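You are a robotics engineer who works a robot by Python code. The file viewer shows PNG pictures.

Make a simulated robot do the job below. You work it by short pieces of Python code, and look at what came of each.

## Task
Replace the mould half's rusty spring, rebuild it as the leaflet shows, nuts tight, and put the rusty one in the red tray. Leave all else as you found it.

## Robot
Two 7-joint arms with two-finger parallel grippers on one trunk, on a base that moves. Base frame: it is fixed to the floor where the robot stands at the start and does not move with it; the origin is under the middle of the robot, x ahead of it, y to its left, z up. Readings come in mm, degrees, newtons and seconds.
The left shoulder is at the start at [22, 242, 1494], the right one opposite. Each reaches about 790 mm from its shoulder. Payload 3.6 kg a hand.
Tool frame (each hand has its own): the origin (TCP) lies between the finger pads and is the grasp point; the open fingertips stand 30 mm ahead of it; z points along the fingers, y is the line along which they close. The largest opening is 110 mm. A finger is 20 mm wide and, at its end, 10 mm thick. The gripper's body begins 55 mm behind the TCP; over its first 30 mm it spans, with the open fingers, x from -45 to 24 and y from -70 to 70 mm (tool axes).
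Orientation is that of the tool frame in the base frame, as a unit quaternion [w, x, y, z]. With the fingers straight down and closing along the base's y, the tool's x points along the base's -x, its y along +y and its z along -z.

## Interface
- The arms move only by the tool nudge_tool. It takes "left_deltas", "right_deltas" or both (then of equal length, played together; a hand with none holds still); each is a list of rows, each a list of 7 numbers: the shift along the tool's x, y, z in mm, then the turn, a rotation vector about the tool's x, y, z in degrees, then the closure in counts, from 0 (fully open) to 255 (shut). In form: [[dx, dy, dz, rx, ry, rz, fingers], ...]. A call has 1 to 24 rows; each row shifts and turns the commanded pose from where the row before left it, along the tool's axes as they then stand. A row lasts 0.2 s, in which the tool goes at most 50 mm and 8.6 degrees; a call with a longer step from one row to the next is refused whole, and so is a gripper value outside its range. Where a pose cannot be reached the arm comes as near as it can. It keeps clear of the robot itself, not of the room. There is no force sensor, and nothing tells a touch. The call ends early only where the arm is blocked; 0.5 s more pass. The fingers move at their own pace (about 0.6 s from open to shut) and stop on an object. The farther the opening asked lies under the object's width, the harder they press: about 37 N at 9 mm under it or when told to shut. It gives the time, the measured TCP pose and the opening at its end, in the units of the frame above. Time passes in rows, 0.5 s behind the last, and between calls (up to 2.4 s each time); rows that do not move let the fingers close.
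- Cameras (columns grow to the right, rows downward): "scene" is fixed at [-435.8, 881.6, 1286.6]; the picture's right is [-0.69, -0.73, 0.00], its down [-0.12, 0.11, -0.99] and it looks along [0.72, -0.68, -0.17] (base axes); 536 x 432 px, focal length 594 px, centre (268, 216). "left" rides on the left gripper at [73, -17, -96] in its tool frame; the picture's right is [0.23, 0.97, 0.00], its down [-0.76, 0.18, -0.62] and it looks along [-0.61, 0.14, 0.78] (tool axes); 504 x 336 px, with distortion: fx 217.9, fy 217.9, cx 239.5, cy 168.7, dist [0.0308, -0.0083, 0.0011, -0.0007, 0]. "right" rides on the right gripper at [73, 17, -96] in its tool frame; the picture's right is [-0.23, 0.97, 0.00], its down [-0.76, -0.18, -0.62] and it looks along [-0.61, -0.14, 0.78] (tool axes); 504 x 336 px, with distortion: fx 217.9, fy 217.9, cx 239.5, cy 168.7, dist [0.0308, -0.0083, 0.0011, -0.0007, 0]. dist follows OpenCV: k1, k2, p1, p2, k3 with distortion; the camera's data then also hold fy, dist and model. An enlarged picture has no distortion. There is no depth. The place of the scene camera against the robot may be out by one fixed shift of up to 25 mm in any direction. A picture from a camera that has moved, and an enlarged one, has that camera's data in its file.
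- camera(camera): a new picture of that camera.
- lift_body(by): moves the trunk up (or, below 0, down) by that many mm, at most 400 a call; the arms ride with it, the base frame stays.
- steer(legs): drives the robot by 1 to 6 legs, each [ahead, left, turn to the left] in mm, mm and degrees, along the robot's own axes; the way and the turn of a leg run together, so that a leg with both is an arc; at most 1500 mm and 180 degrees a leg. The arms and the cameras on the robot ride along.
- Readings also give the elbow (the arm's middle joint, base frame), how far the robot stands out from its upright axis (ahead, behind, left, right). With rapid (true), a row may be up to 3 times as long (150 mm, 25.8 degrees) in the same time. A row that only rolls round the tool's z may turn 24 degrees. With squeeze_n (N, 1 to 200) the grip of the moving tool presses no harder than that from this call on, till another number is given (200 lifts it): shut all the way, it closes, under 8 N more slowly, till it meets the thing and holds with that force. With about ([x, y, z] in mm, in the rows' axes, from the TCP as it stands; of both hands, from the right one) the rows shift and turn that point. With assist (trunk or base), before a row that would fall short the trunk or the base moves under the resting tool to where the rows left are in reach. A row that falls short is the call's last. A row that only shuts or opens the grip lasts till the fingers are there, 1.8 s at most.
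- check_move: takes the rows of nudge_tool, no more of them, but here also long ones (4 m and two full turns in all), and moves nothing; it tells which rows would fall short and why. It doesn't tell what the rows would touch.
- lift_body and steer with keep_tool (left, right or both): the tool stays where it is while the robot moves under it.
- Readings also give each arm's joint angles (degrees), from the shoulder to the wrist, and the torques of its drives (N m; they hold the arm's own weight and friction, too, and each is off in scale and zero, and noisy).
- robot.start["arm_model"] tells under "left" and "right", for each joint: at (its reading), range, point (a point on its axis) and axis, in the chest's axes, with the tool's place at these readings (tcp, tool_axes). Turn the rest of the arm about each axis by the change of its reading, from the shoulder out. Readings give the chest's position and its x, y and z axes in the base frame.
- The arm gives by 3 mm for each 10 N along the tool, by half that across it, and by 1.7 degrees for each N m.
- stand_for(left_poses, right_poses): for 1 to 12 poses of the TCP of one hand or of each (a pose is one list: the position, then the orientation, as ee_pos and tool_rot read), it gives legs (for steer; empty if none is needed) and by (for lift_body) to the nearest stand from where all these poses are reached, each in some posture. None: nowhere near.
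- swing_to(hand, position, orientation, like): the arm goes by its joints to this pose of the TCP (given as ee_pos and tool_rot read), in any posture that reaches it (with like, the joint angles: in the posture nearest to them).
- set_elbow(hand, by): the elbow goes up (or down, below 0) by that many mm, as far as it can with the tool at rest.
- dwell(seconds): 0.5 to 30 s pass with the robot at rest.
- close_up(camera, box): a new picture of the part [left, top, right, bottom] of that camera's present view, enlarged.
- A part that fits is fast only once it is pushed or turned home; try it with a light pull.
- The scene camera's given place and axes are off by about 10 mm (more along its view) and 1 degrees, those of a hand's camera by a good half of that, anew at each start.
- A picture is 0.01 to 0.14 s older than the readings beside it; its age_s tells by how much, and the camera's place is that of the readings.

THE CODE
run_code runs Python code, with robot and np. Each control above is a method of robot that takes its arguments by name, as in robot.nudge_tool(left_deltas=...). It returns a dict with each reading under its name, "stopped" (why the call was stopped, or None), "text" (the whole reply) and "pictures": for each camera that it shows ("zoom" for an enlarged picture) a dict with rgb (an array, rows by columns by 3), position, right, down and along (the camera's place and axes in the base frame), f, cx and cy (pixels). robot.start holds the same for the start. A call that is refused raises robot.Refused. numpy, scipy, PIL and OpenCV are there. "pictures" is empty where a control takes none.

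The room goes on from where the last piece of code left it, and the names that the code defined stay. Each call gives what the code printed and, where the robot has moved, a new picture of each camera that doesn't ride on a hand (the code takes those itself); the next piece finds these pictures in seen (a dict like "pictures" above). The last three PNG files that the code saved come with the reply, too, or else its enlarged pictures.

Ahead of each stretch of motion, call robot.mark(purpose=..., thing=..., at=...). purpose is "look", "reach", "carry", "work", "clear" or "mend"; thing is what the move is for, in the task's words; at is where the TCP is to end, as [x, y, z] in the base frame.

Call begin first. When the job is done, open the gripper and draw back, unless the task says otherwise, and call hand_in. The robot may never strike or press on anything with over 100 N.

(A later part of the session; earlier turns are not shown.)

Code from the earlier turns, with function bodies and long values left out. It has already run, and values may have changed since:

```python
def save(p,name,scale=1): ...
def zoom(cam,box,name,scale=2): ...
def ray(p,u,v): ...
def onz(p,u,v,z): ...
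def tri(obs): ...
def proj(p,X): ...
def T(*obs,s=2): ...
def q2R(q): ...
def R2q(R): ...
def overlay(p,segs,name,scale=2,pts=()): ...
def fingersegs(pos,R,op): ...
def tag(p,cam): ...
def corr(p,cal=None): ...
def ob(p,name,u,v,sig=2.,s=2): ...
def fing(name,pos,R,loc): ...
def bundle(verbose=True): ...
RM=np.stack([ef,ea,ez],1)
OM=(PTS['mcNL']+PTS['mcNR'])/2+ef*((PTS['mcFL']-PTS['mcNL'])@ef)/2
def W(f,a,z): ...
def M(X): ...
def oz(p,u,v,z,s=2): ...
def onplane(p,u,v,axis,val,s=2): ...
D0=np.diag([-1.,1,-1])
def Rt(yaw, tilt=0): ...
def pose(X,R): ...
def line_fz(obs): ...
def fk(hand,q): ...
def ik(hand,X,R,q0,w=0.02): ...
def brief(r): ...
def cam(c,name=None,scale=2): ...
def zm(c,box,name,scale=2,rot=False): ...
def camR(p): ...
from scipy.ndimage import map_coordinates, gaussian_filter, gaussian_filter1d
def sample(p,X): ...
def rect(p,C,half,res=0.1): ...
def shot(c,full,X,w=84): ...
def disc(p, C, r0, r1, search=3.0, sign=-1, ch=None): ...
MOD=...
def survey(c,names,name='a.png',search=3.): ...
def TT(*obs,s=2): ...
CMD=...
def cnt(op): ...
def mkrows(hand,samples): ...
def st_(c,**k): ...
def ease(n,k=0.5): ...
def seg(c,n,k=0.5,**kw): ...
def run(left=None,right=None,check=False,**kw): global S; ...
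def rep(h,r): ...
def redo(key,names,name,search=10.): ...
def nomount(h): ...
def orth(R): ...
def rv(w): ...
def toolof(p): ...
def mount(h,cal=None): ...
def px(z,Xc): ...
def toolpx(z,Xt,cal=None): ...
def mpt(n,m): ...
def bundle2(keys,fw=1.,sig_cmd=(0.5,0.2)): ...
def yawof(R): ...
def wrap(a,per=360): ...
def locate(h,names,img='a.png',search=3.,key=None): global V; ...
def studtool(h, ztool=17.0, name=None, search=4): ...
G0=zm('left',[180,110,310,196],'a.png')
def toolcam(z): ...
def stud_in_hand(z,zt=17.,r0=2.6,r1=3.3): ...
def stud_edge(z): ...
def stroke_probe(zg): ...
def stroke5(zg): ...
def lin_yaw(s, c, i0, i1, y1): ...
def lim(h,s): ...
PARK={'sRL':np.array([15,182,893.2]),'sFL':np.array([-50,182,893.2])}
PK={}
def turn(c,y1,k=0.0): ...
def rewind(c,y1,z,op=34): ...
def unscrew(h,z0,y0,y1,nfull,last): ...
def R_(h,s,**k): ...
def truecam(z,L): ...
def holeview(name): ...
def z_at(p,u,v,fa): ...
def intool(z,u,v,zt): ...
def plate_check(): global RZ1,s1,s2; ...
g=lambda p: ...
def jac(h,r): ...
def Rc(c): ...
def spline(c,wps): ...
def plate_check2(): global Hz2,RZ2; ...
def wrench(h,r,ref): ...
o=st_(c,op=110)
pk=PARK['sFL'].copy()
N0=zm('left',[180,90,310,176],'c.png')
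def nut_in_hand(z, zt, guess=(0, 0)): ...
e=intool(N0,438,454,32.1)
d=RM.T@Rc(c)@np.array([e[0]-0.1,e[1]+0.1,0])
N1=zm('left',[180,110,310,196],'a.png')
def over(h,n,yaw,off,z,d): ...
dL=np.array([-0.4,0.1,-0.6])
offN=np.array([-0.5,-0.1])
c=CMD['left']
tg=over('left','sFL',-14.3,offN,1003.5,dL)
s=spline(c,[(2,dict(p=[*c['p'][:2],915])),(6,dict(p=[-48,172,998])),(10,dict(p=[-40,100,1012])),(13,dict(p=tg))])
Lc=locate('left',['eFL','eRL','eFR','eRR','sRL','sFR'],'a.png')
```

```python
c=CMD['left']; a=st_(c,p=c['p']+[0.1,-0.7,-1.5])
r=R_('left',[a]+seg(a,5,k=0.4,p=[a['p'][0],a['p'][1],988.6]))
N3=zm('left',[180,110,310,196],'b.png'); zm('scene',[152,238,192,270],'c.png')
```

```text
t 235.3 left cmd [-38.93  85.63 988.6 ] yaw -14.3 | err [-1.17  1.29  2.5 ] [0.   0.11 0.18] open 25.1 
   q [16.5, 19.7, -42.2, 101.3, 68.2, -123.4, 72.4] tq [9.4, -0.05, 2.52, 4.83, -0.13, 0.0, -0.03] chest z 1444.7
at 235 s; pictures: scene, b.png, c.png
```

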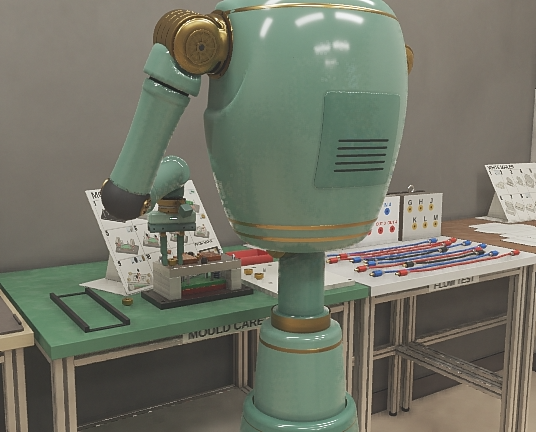

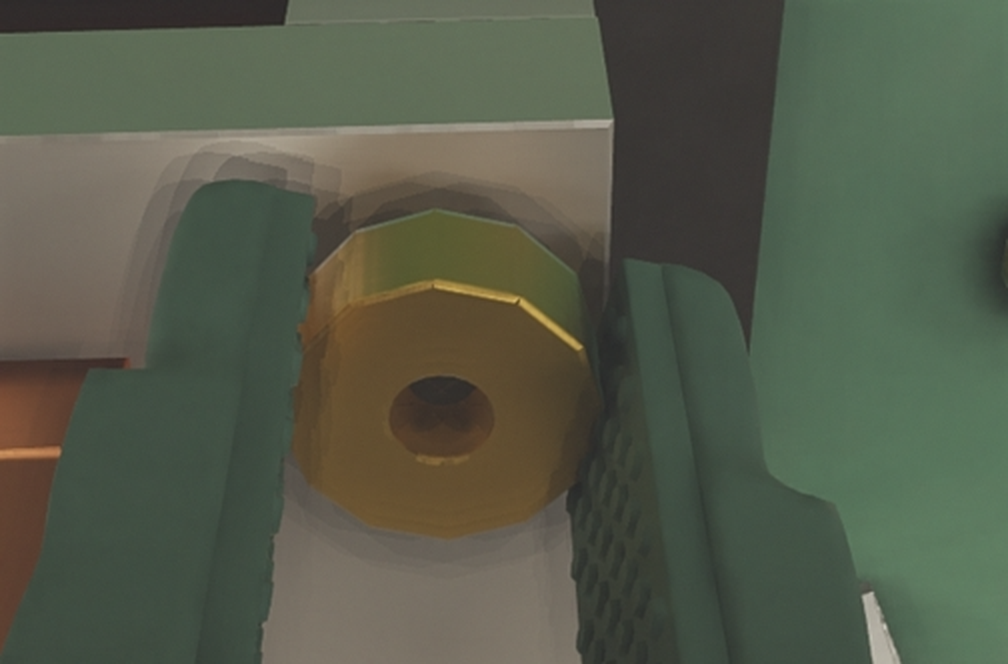

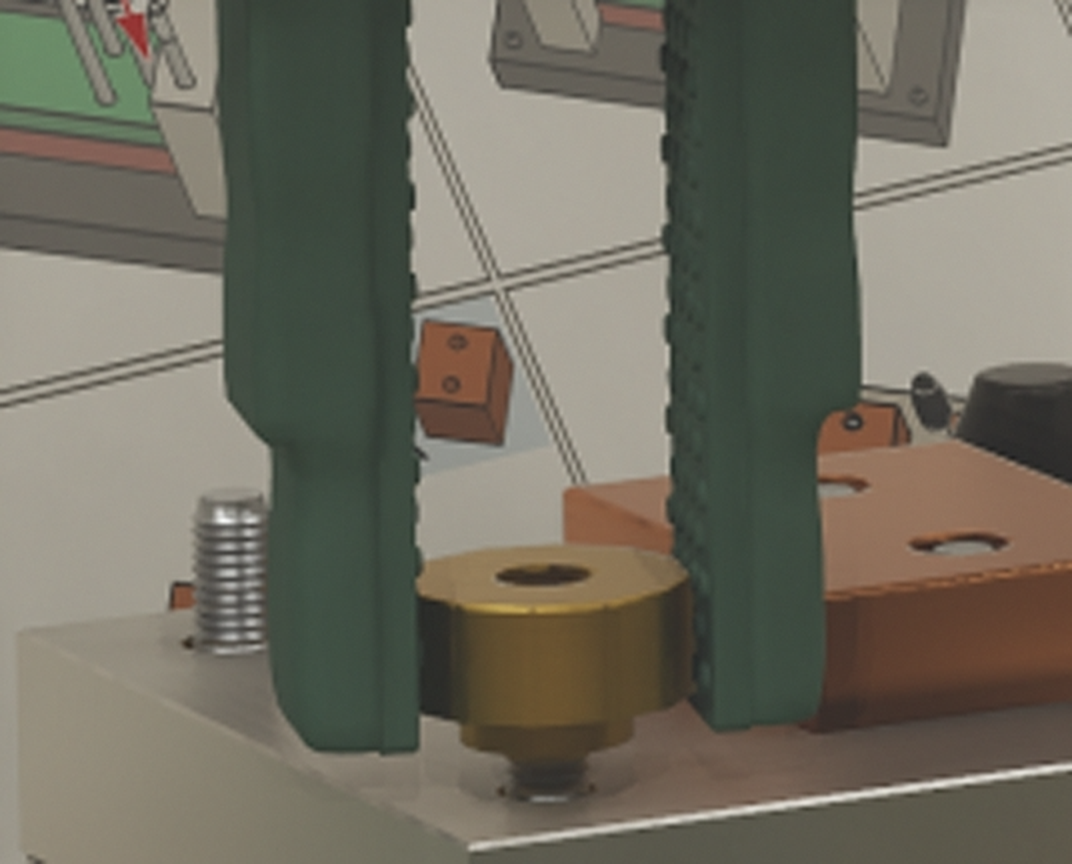

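```python
robot.mark(purpose='work',thing='screw the front left nut tight',at=[float(x) for x in W(*MOD['sFL'][:2],985)])
r=R_('left',turn(CMD['left'],-224.3))
N3=zm('left',[180,110,310,196],'b.png'); zm('scene',[152,238,192,270],'c.png')
```

```text
t 237.7 left cmd [-38.93  85.63 988.6 ] yaw -224.3 | err [ 1.07 -0.83  0.4 ] [-0.11  0.03  0.13] open 25.1 
   q [35.6, 31.5, -69.5, 101.1, 76.2, -104.1, -129.6] tq [8.79, 3.56, 3.41, 3.63, -0.05, -0.45, -0.07] chest z 1444.2
at 238 s; pictures: scene, b.png, c.png
```

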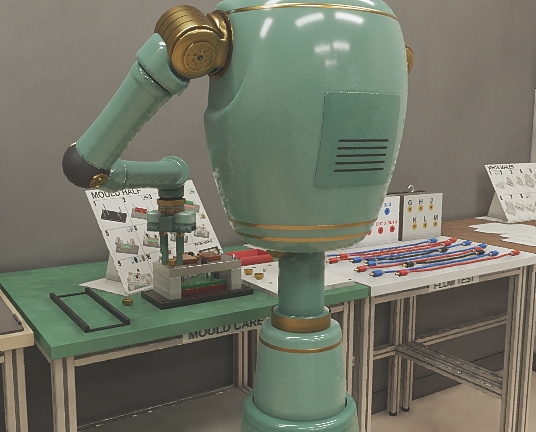

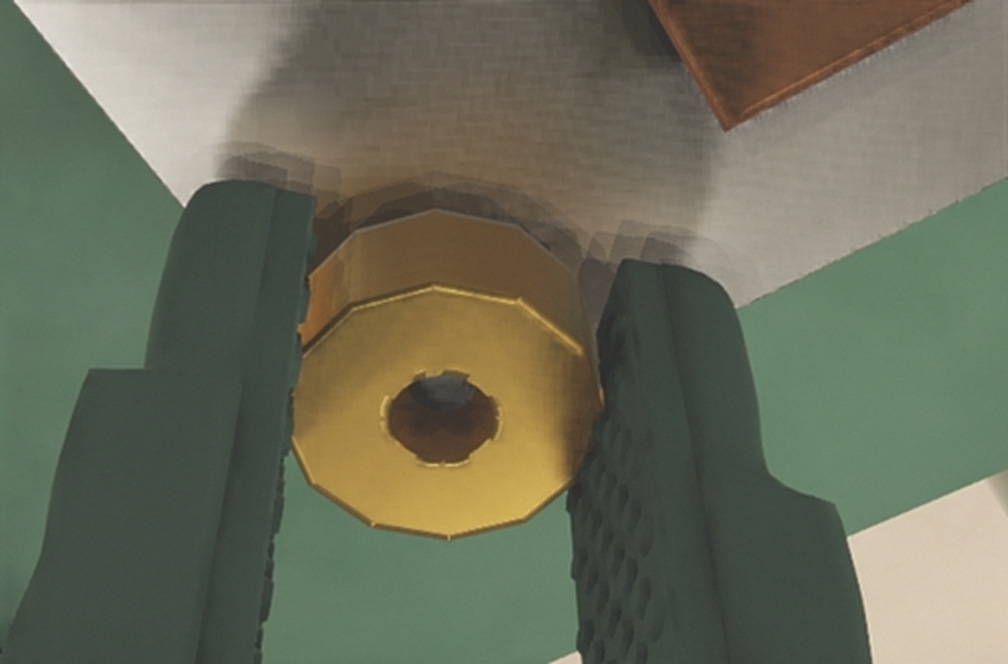

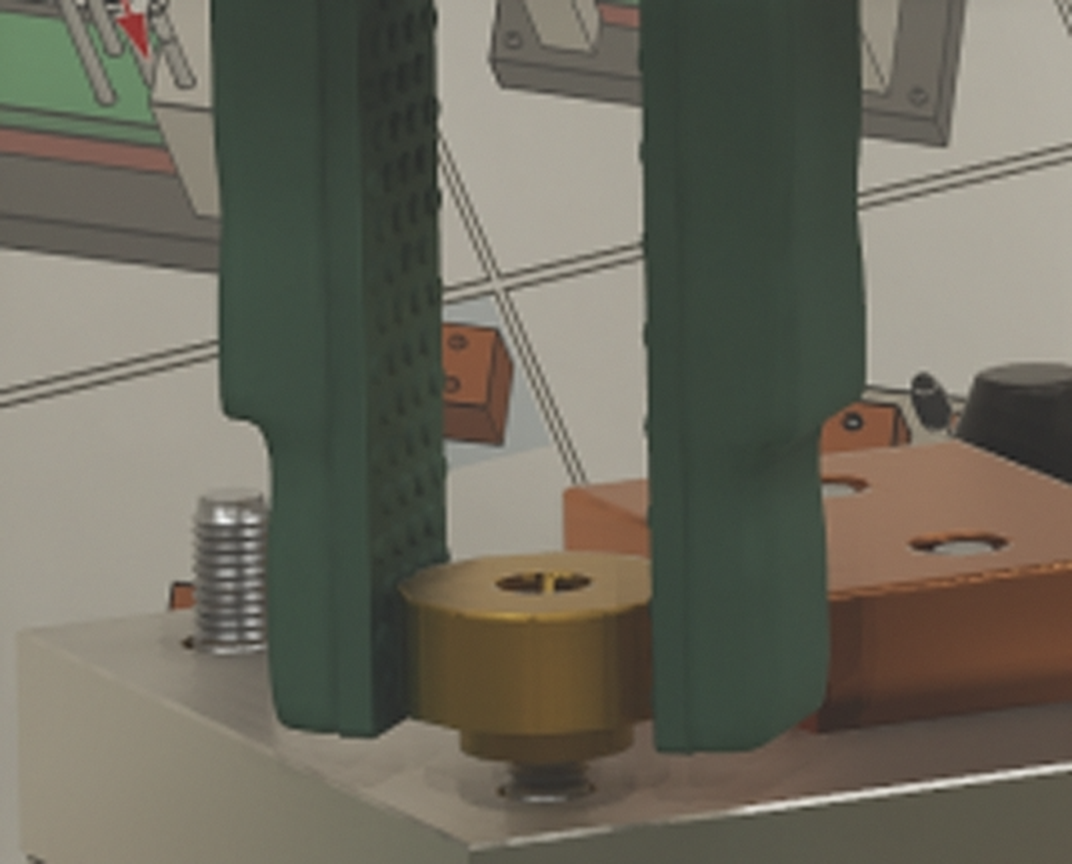

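```python
def rewind2(c,y1,p,op=34):
    o=st_(c,op=op); a=st_(o,p=p,yaw=c['yaw']+np.sign(y1-c['yaw'])*8.5); return [o,a]+turn(a,y1)
def screw(h,xy,z0,yhi,ylo,done,angles):
    for ang in angles:
        rise=(1440-done)/360*1.25
        r=R_(h,rewind2(CMD[h],yhi,[xy[0],xy[1],z0+rise-0.3]))
        if r['stopped']: return None
        g=st_(CMD[h],op=10); r=R_(h,[g]+turn(g,yhi-ang)); done+=ang
        if r['stopped'] or abs(r[h+'_joint torques'][6])>0.25 or not 23<r[h+'_opening']<26.2: print('early stop'); return done
    return done
done=screw('left',[-38.65,86.0],985.9,105.7,-224.3,210,[330,330,330,210]); print(done)
N3=zm('left',[180,110,310,196],'b.png'); zm('scene',[152,238,192,270],'c.png')
```

```text
t 241.6 left cmd [-38.65  86.   989.87] yaw 105.7 | err [ 0.55  2.21 -0.07] [0.2  0.55 0.35] open 34.4 
   q [3.4, -4.7, -14.7, 101.2, 45.3, -133.4, 168.8] tq [8.08, -2.51, -1.02, 6.32, -0.04, -0.13, -0.09] chest z 1443.7
t 245.3 left cmd [-38.65  86.   989.87] yaw -224.3 | err [-1.07  1.09 -0.47] [ 0.1   0.33 -0.03] open 25.2 
   q [34.8, 31.4, -68.6, 101.1, 76.2, -105.0, -129.9] tq [12.01, 3.17, 4.96, 4.47, -0.16, -0.5, -0.09] chest z 1444.2
t 249.2 left cmd [-38.65  86.   988.73] yaw 105.7 | err [-0.4   1.32 -2.02] [-0.13  0.22  0.43] open 34.2 
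   q [3.2, -4.7, -14.7, 100.7, 44.2, -131.6, 167.6] tq [7.79, -2.16, -0.87, 6.5, -0.06, 0.02, -0.06] chest z 1444.2
t 253.0 left cmd [-38.65  86.   988.73] yaw -224.3 | err [-0.3   1.34 -2.33] [0.18 0.19 0.08] open 25.5 
   q [34.6, 31.2, -68.6, 100.7, 75.7, -104.8, -130.0] tq [12.51, 0.98, 6.3, 5.36, -0.22, -0.38, 0.03] chest z 1443.7
t 257.3 left cmd [-38.65  86.   987.58] yaw 105.7 | err [-0.28  1.24 -1.58] [0.02 0.26 0.35] open 34.2 
   q [3.4, -3.8, -15.6, 100.7, 45.1, -131.8, 168.8] tq [7.43, -2.57, -0.53, 6.53, 0.0, -0.12, -0.03] chest z 1443.7
t 261.0 left cmd [-38.65  86.   987.58] yaw -224.3 | err [-0.98  0.6  -2.08] [-0.08  0.14 -0.28] open 25.5 
   q [34.7, 31.3, -68.9, 100.5, 75.4, -104.0, -130.6] tq [11.66, 3.25, 5.24, 4.57, -0.21, -0.43, -0.1] chest z 1444.9
t 264.9 left cmd [-38.65  86.   986.43] yaw 105.7 | err [-0.66  1.07 -0.83] [-0.33  0.34  0.51] open 34.1 
   q [3.3, -4.3, -14.9, 100.7, 44.8, -131.7, 168.1] tq [8.27, -2.09, -1.09, 5.92, 0.05, 0.05, -0.07] chest z 1443.2
t 267.6 left cmd [-38.65  86.   986.43] yaw -104.3 | err [ 0.7  -0.71 -2.13] [-0.16  0.17  0.09] open 25.3 
   q [25.5, 27.1, -56.3, 100.6, 72.3, -112.3, -13.7] tq [11.09, 3.42, 4.69, 4.65, -0.26, -0.63, -0.03] chest z 1444.1
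1410
at 268 s; pictures: scene, b.png, c.png
```

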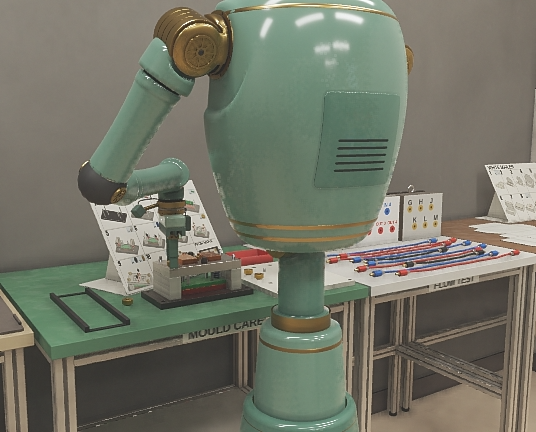

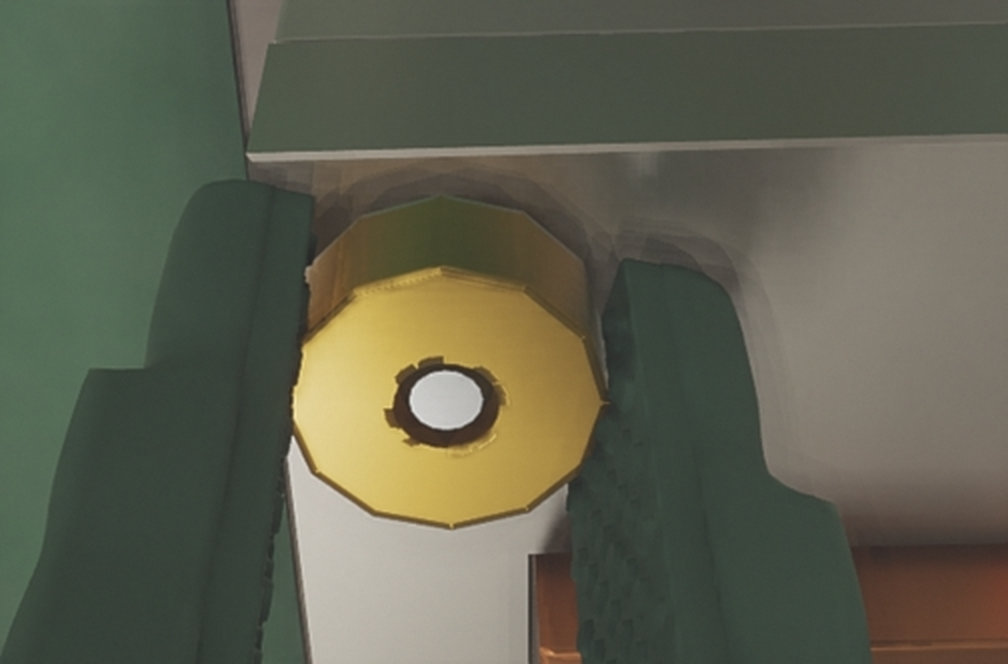

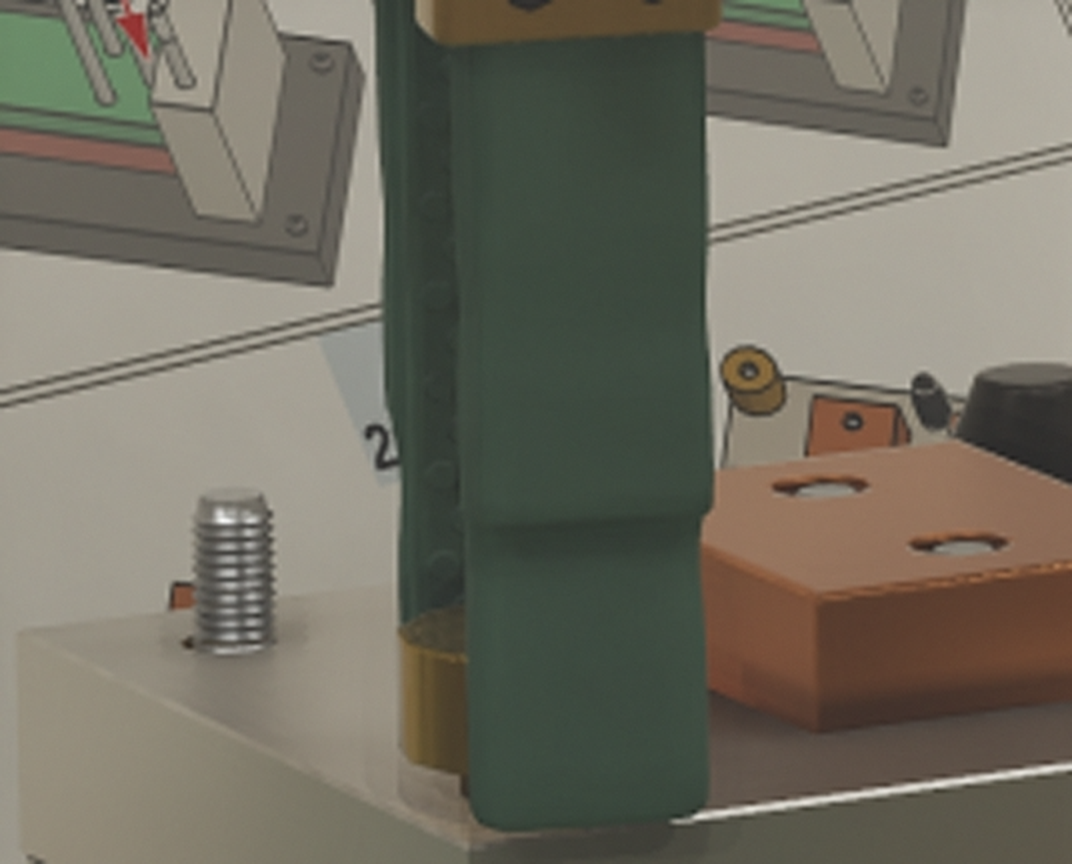

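```python
for i,da in enumerate([22,12,12,12,12,12,12,12]):
    c=CMD['left']; r=run(left=[st_(c,yaw=c['yaw']-da)]); done+=da; print(done)
    if abs(r['left_joint torques'][6])>0.25 or r['left_opening']>25.9: break
N4=zm('left',[180,110,310,196],'b.png'); zm('scene',[152,238,192,270],'c.png')
```

```text
t 268.1 left cmd [-38.65  86.   986.43] yaw -126.3 | err [ 0.58 -0.63 -2.23] [-0.12  0.19 -0.04] open 25.3 
   q [27.2, 27.9, -58.5, 100.4, 73.0, -110.9, -35.1] tq [11.05, 2.46, 5.02, 5.26, -0.39, -0.37, -0.12] chest z 1444.2
1432
t 268.7 left cmd [-38.65  86.   986.43] yaw -138.3 | err [ 0.46 -0.55 -2.23] [-0.25  0.26  0.21] open 25.3 
   q [28.3, 28.6, -60.1, 100.4, 73.5, -109.8, -46.5] tq [11.49, 2.53, 5.27, 4.97, -0.48, -0.62, -0.2] chest z 1444.2
1444
t 269.3 left cmd [-38.65  86.   986.43] yaw -150.3 | err [ 0.54 -0.44 -2.23] [-0.12  0.32  0.45] open 25.3 
   q [29.6, 29.1, -61.8, 100.3, 74.1, -108.8, -57.8] tq [12.73, 2.97, 5.53, 5.54, -0.63, -0.71, -0.33] chest z 1444.2
1456
at 269 s; pictures: scene, b.png, c.png
```

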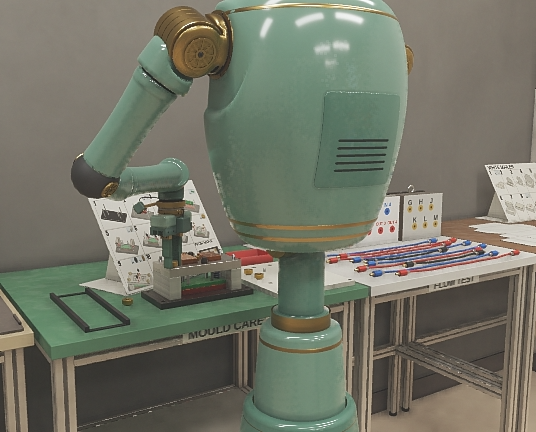

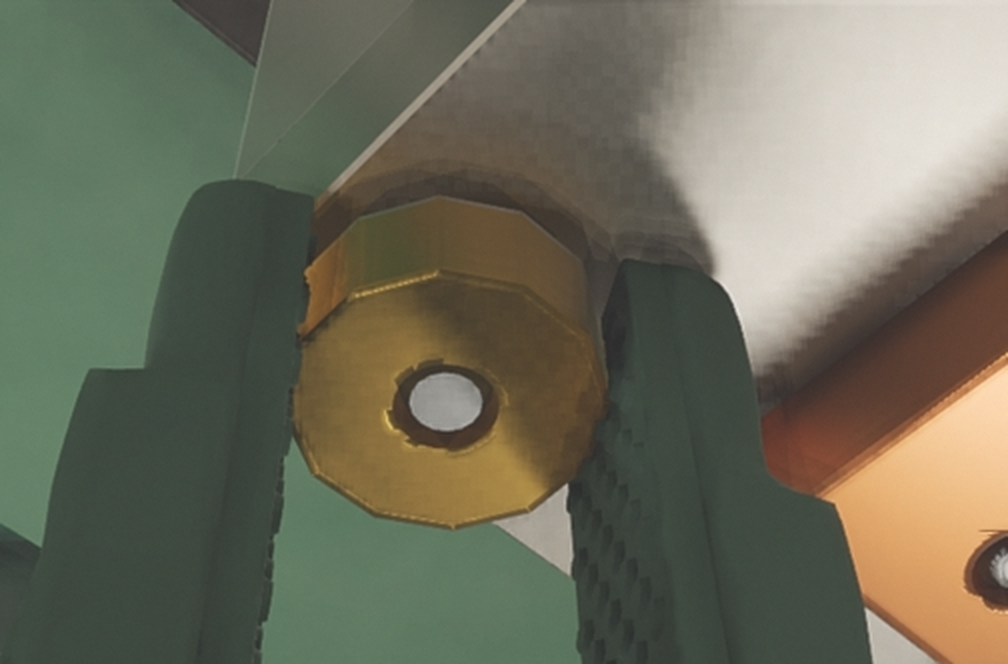

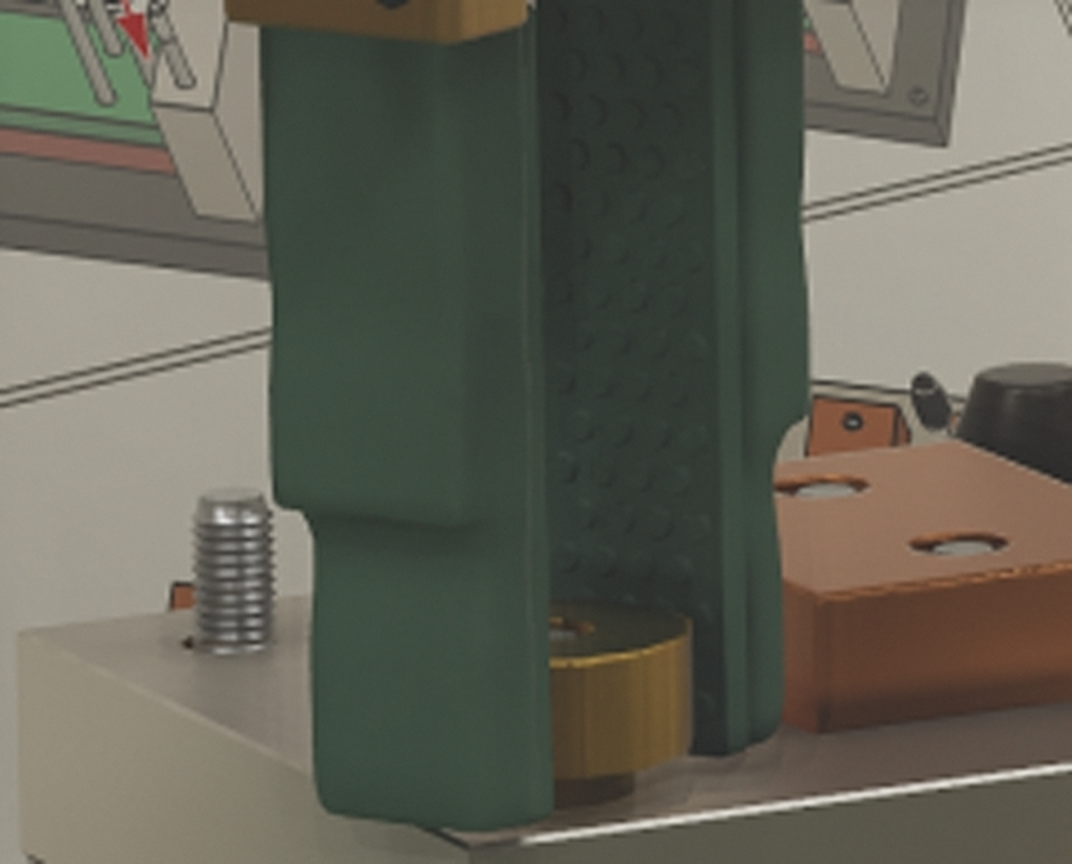

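```python
def nut_phase(z,zt=16.4):
    # turn of the nut's twelve flats in the hand, from the far edge of its top face
    q=toolcam(z); h=nut_in_hand(z,zt); c0=h[0] if h else np.array([0,0,zt])
    ang=np.radians(np.arange(125,236,1.)); rs=np.arange(12,14.6,0.03)
    X=np.array([c0[0],c0[1],zt+0.4])+np.stack([np.cos(ang),np.sin(ang),0*ang],1)[:,None]*rs[None,:,None]
    im=sample(q,OM+X@(RM@D0).T); y=im[...,0]-im[...,2]; g=-gaussian_filter1d(y,3,axis=1,order=1); re=rs[g.argmax(1)]
    best=min((np.median(abs(re-(m:=1/np.cos(np.radians(wrap(np.degrees(ang)-ph,30))))*np.median(re/m))),ph) for ph in np.arange(-15,15,0.25))
    return best[1],round(best[0],3)
print(nut_phase(N3),nut_phase(N4))
for i in range(6):
    c=CMD['left']; r=run(left=[st_(c,yaw=c['yaw']-10)]); done+=10
    N5=zm('left',[180,110,310,196],'b.png'); ph=nut_phase(N5); print(done,ph)
    if abs(r['left_joint torques'][6])>0.75 or r['left_opening']>25.9 or abs(ph[0]-nut_phase(N4)[0])>3: break
```

```text
(np.float64(0.25), np.float64(0.083)) (np.float64(-0.75), np.float64(0.039))
t 269.9 left cmd [-38.65  86.   986.43] yaw -160.3 | err [ 1.   -0.15 -2.23] [-0.01  0.47  0.76] open 25.4 
   q [30.6, 29.5, -63.1, 100.2, 74.6, -108.2, -67.1] tq [12.6, 2.82, 5.31, 5.47, -0.48, -0.77, -0.44] chest z 1444.2
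1466 (np.float64(-2.0), np.float64(0.039))
t 270.6 left cmd [-38.65  86.   986.43] yaw -170.3 | err [ 2.03  1.37 -0.93] [-0.15  0.21  0.66] open 25.6 
   q [31.5, 30.0, -64.3, 100.3, 74.6, -107.1, -76.8] tq [11.64, 2.18, 4.61, 5.62, -0.21, -0.75, -0.43] chest z 1445.0
1476 (np.float64(-12.75), np.float64(0.101))
at 271 s; pictures: scene, b.png
```

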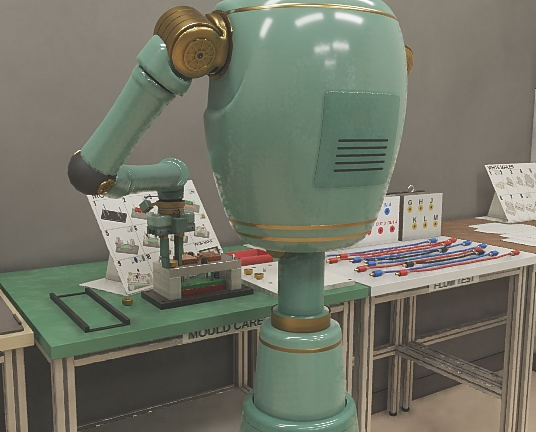

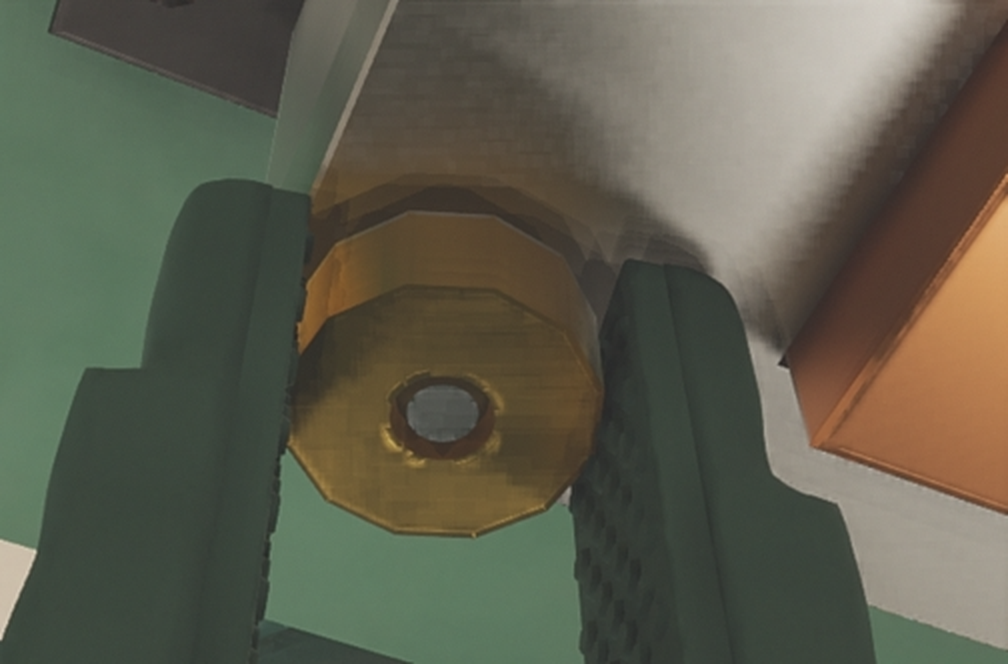

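```python
robot.mark(purpose='clear',thing='the front left nut',at=[float(x) for x in W(*MOD['sFL'][:2],1008)])
run(left=[st_(CMD['left'],op=35)])
robot.mark(purpose='reach',thing='the rear left nut',at=[float(x) for x in W(*PARK['sRL'])])
c=CMD['left']
s=spline(c,[(2,dict(p=[*c['p'][:2],1006])),(5,dict(p=[-18,138,1008])),(9,dict(p=[14,182,965])),(13,dict(p=[14.5,182.4,908]))]); lin_yaw(s,c,1,10,-90); print(lim('left',s))
R_('left',s)
N0=zm('left',[180,90,310,176],'a.png'); zm('scene',[152,238,192,270],'c.png')
e=nut_in_hand(N0,31.0); print(e)
```

```text
t 271.3 left cmd [-38.65  86.   986.43] yaw -170.3 | err [0.42 1.27 0.87] [-0.04  0.23  0.08] open 34.3 
   q [31.6, 30.1, -64.4, 100.7, 74.8, -107.3, -77.2] tq [11.02, 0.94, 4.41, 4.75, 0.01, -0.09, -0.04] chest z 1445.2
(13, np.float64(23.5), np.float64(8.9))
Traceback (most recent call last):
  File "code88", line 7, in <module>
    R_('left',s)
    ~~^^^^^^^^^^
  File "code47", line 5, in R_
    return run(**{h:s},**k)
  File "code18", line 29, in run
    r=robot.nudge_tool(**a,**kw)
Refused: row 2 steps farther than a row can; nothing moved
at 271 s; pictures: scene
```

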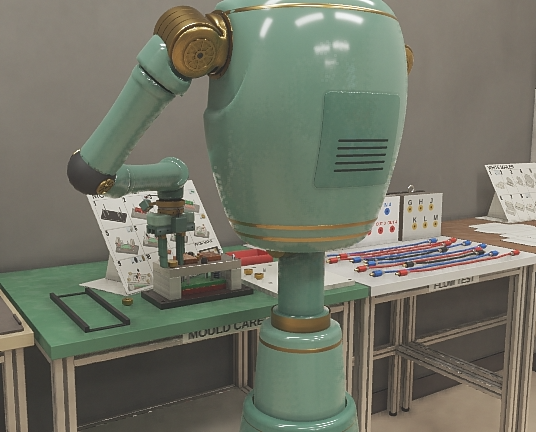

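```python
c=CMD['left']
s=spline(c,[(2,dict(p=[*c['p'][:2],1006])),(5,dict(p=[-18,138,1008])),(9,dict(p=[14,182,965])),(13,dict(p=[14.5,182.4,908]))]); lin_yaw(s,c,0,10,-90); print(lim('left',s))
R_('left',s)
N0=zm('left',[180,90,310,176],'a.png'); zm('scene',[152,238,192,270],'c.png')
e=nut_in_hand(N0,31.0); print(e)
```

```text
(13, np.float64(23.5), np.float64(8.0))
t 274.1 left cmd [ 14.5 182.4 908. ] yaw -90.0 | err [ 0.56  2.05 -0.5 ] [ 0.07  0.09 -0.26] open 34.3 
   q [25.7, 28.8, -50.5, 76.3, 65.1, -89.8, -30.0] tq [10.89, 3.45, 4.12, 4.85, -0.05, 0.01, 0.01] chest z 1445.4
(array([ 0.42,  0.49, 31.  ]), np.float64(4.3), 0.033)
at 274 s; pictures: scene, a.png, c.png
```

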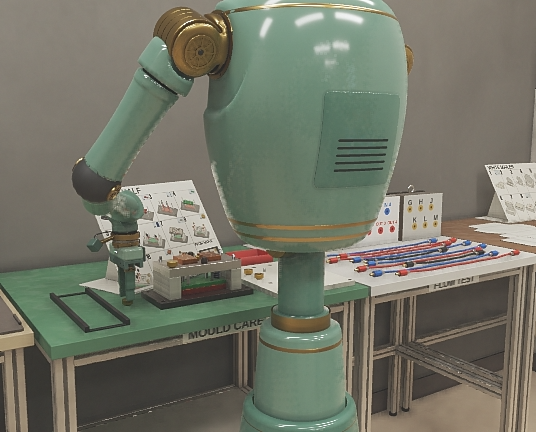

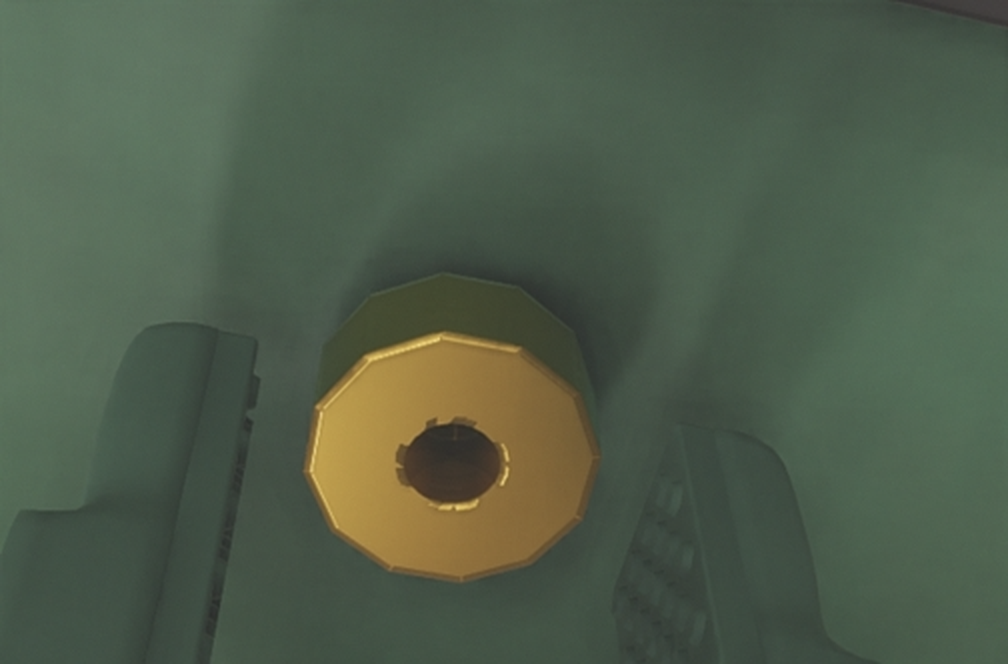

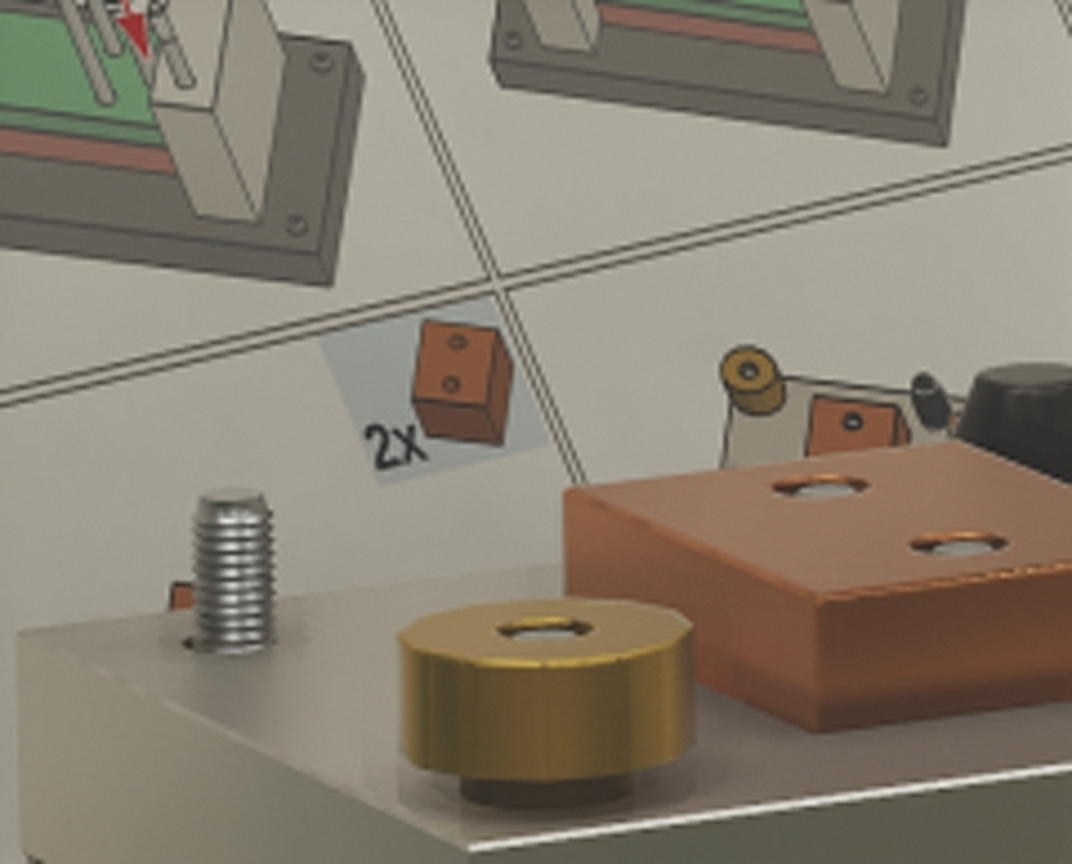

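```python
c=CMD['left']; d=RM.T@Rc(c)@np.array([e[0][0]-0.2,e[0][1]+0.1,0])
R_('left',seg(c,3,p=[c['p'][0]+d[0],c['p'][1]+d[1],892.6]))
robot.mark(purpose='carry',thing='the rear left nut, onto its stud',at=[float(x) for x in W(*MOD['sRL'][:2],990)])
run(left=[st_(CMD['left'],op=10)])
N1=zm('left',[180,110,310,196],'a.png'); e1=nut_in_hand(N1,15.6); print(e1)
offN=e1[0][:2]; dL=np.array([-0.3,0.5,-0.5])
c=CMD['left']; tg=over('left','sRL',-14.3,offN,1003.0,dL)
s=spline(c,[(2,dict(p=[*c['p'][:2],915])),(6,dict(p=[17,172,998])),(10,dict(p=[31,100,1012])),(13,dict(p=tg))]); lin_yaw(s,c,3,12,-14.3); print(lim('left',s))
R_('left',s)
Lc=locate('left',['eFL','eRL','eFR','eRR','sFL'],None); print('nut-stud',Lc['p']+RM.T@Lc['R']@np.array([*offN,32])-MOD['sRL'])
N2=zm('left',[180,90,310,176],'b.png'); zm('scene',[144,234,184,266],'c.png')
```

```text
t 275.0 left cmd [ 15.09 182.62 892.6 ] yaw -90.0 | err [-0.22  1.19 -0.6 ] [-0.02  0.16  0.15] open 34.3 
   q [25.8, 27.2, -50.9, 72.1, 63.4, -86.4, -32.4] tq [11.41, 2.76, 3.86, 4.83, -0.07, -0.05, 0.0] chest z 1445.4
t 275.6 left cmd [ 15.09 182.62 892.6 ] yaw -90.0 | err [0.73 1.57 0.  ] [-0.02  0.16  0.15] open 25.3 
   q [25.8, 27.1, -50.9, 72.1, 63.3, -86.4, -32.3] tq [10.78, 2.26, 3.51, 4.63, 0.12, 0.02, -0.02] chest z 1445.4
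(array([ 0.46, -0.38, 15.6 ]), np.float64(4.27), 0.038)
(13, np.float64(25.9), np.float64(8.4))
t 278.7 left cmd [  33.87   86.26 1003.5 ] yaw -14.3 | err [ 0.96  0.57 -0.1 ] [-0.   -0.11  0.18] open 25.3 
   q [29.6, 17.7, -45.1, 86.9, 72.0, -118.1, 66.6] tq [11.91, 0.52, 3.61, 5.93, 0.13, -0.16, 0.01] chest z 1445.2
eFL [-17.74  34.29 966.19] r 2.75 e 0.040 sc 7.0
eRL [ 12.1   34.53 966.19] r 2.83 e 0.046 sc 7.0
eFR [-17.42 -33.24 966.19] r 2.84 e 0.058 sc 7.3
eRR [ 12.37 -33.03 966.19] r 2.85 e 0.063 sc 5.9
sFL [-38.91  85.88 967.99] r 2.97 e 0.013 sc 12.1
left used ['eFL', 'eRL', 'eFR', 'eRR', 'sFL'] chi2 1.8 
 true [  34.65   87.72 1003.08] true-cmd [ 0.78  1.46 -0.42] dyaw 0.06 lean deg [ 0.16 -0.05]
nut-stud [1.17 0.93 3.09]
at 279 s; pictures: scene, a.png, b.png, c.png
```

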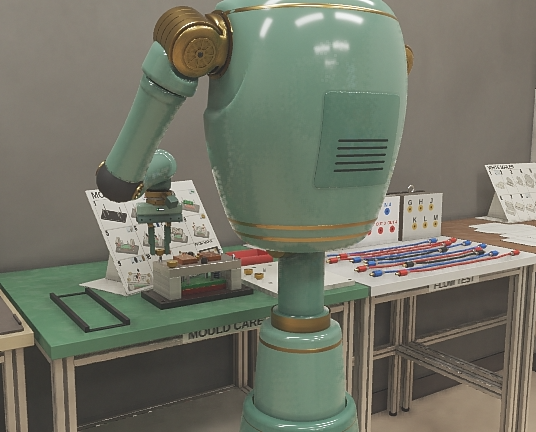

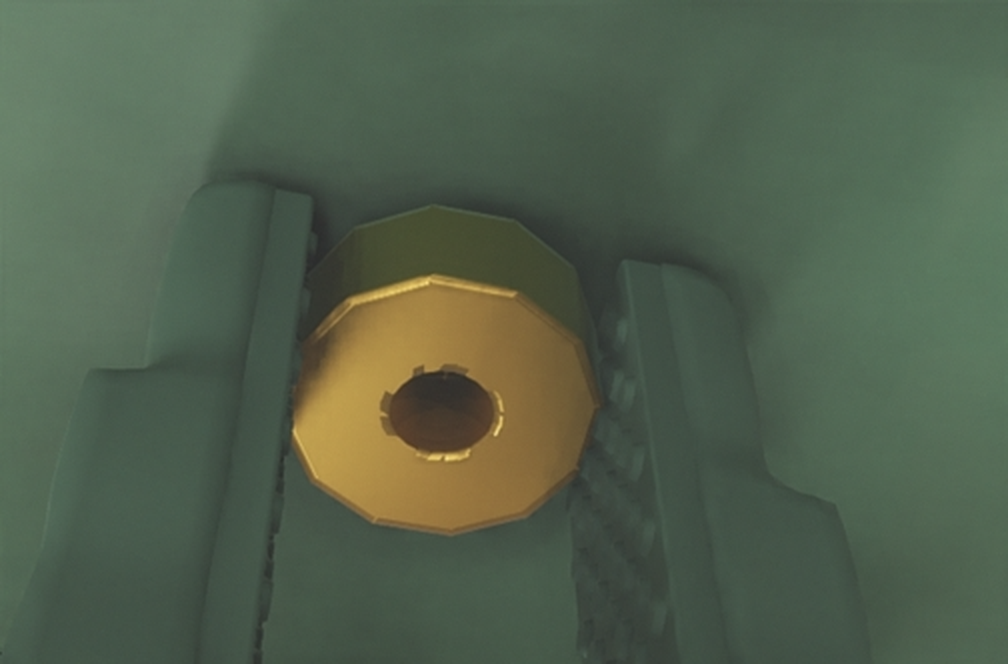

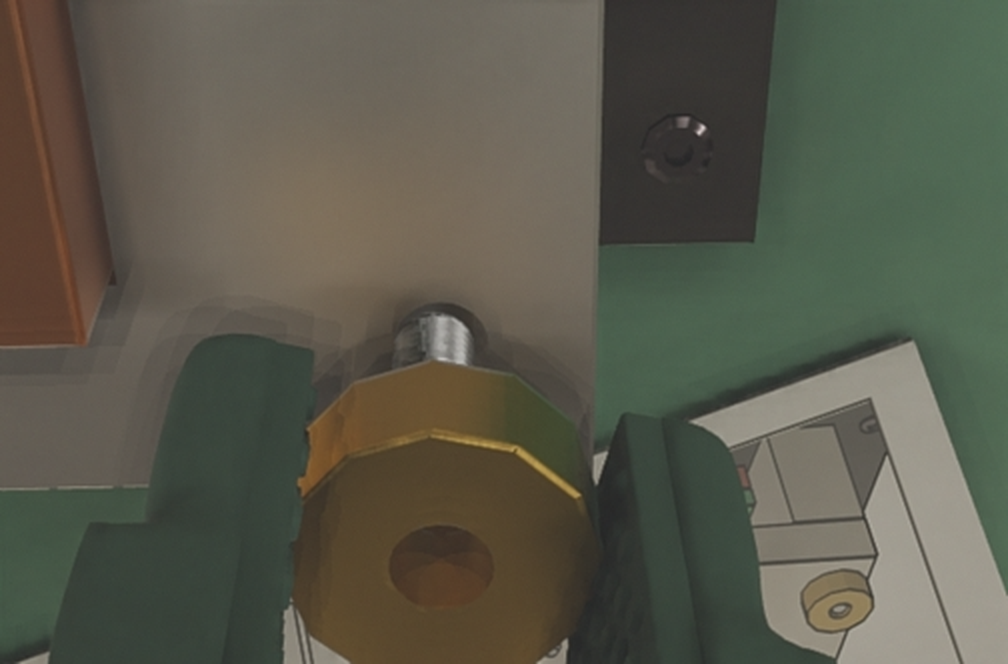

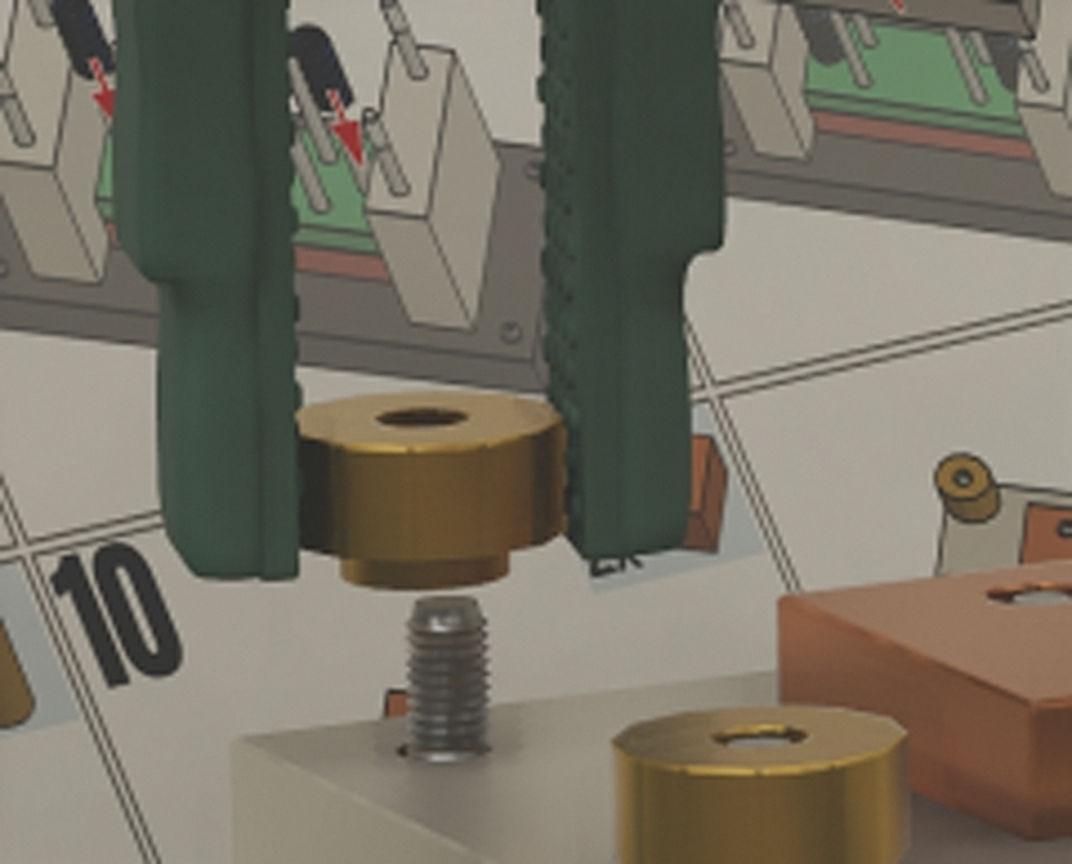

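```python
c=CMD['left']; a=st_(c,p=c['p']+[-1.2,-1.5,-0.3]); b=st_(a,p=a['p']+[0,0,-1])
r=R_('left',[a,b]+seg(b,5,k=0.4,p=[a['p'][0],a['p'][1],988.9]))
N3=zm('left',[180,110,310,196],'b.png'); zm('scene',[144,234,184,266],'c.png')
```

```text
t 280.3 left cmd [ 32.67  84.76 988.9 ] yaw -14.3 | err [-0.12  1.74  2.1 ] [0.   0.11 0.04] open 25.3 
   q [29.0, 17.3, -45.6, 85.2, 69.9, -115.5, 64.7] tq [9.78, -0.5, 2.15, 4.79, 0.13, 0.43, 0.03] chest z 1444.0
at 280 s; pictures: scene, b.png, c.png
```

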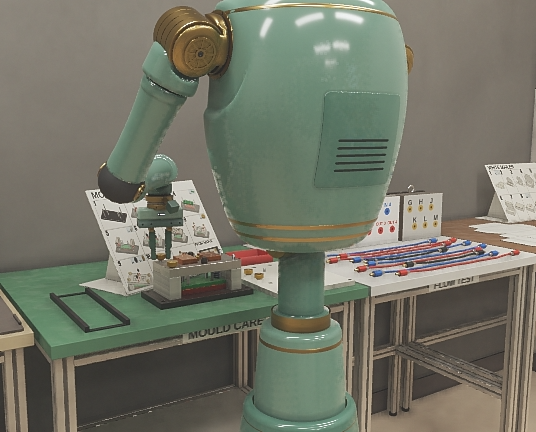

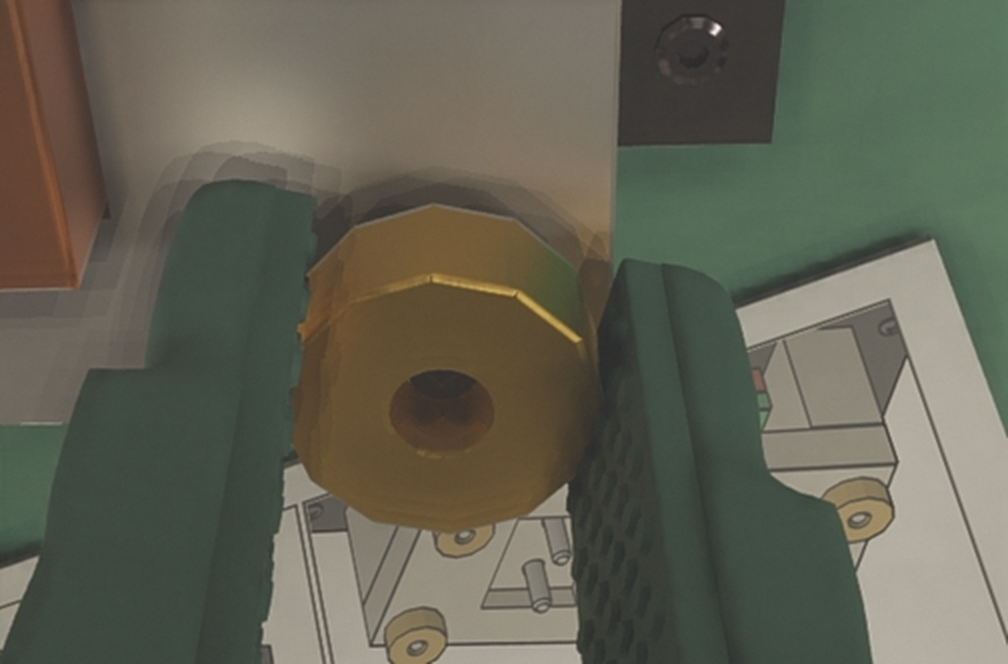

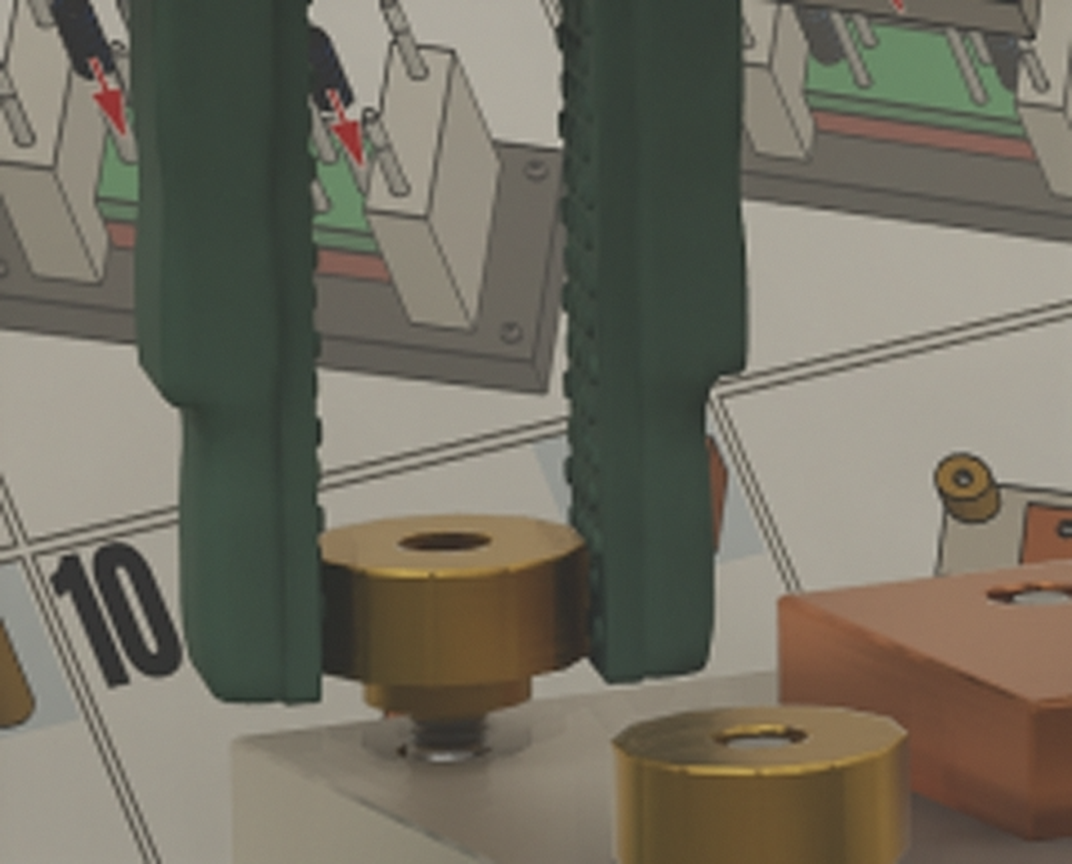

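```python
robot.mark(purpose='work',thing='screw the rear left nut tight',at=[float(x) for x in W(*MOD['sRL'][:2],985)])
r=R_('left',turn(CMD['left'],-224.3))
N3=zm('left',[180,110,310,196],'b.png'); zm('scene',[144,234,184,266],'c.png')
```

```text
t 282.6 left cmd [ 32.67  84.76 988.9 ] yaw -224.3 | err [1.48 1.33 2.  ] [-0.18 -0.19  0.08] open 25.0 
   q [42.7, 25.6, -68.5, 85.1, 78.9, -100.3, -140.2] tq [10.1, 1.25, 2.8, 3.35, 0.43, -0.09, -0.05] chest z 1444.2
at 283 s; pictures: scene, b.png, c.png
```

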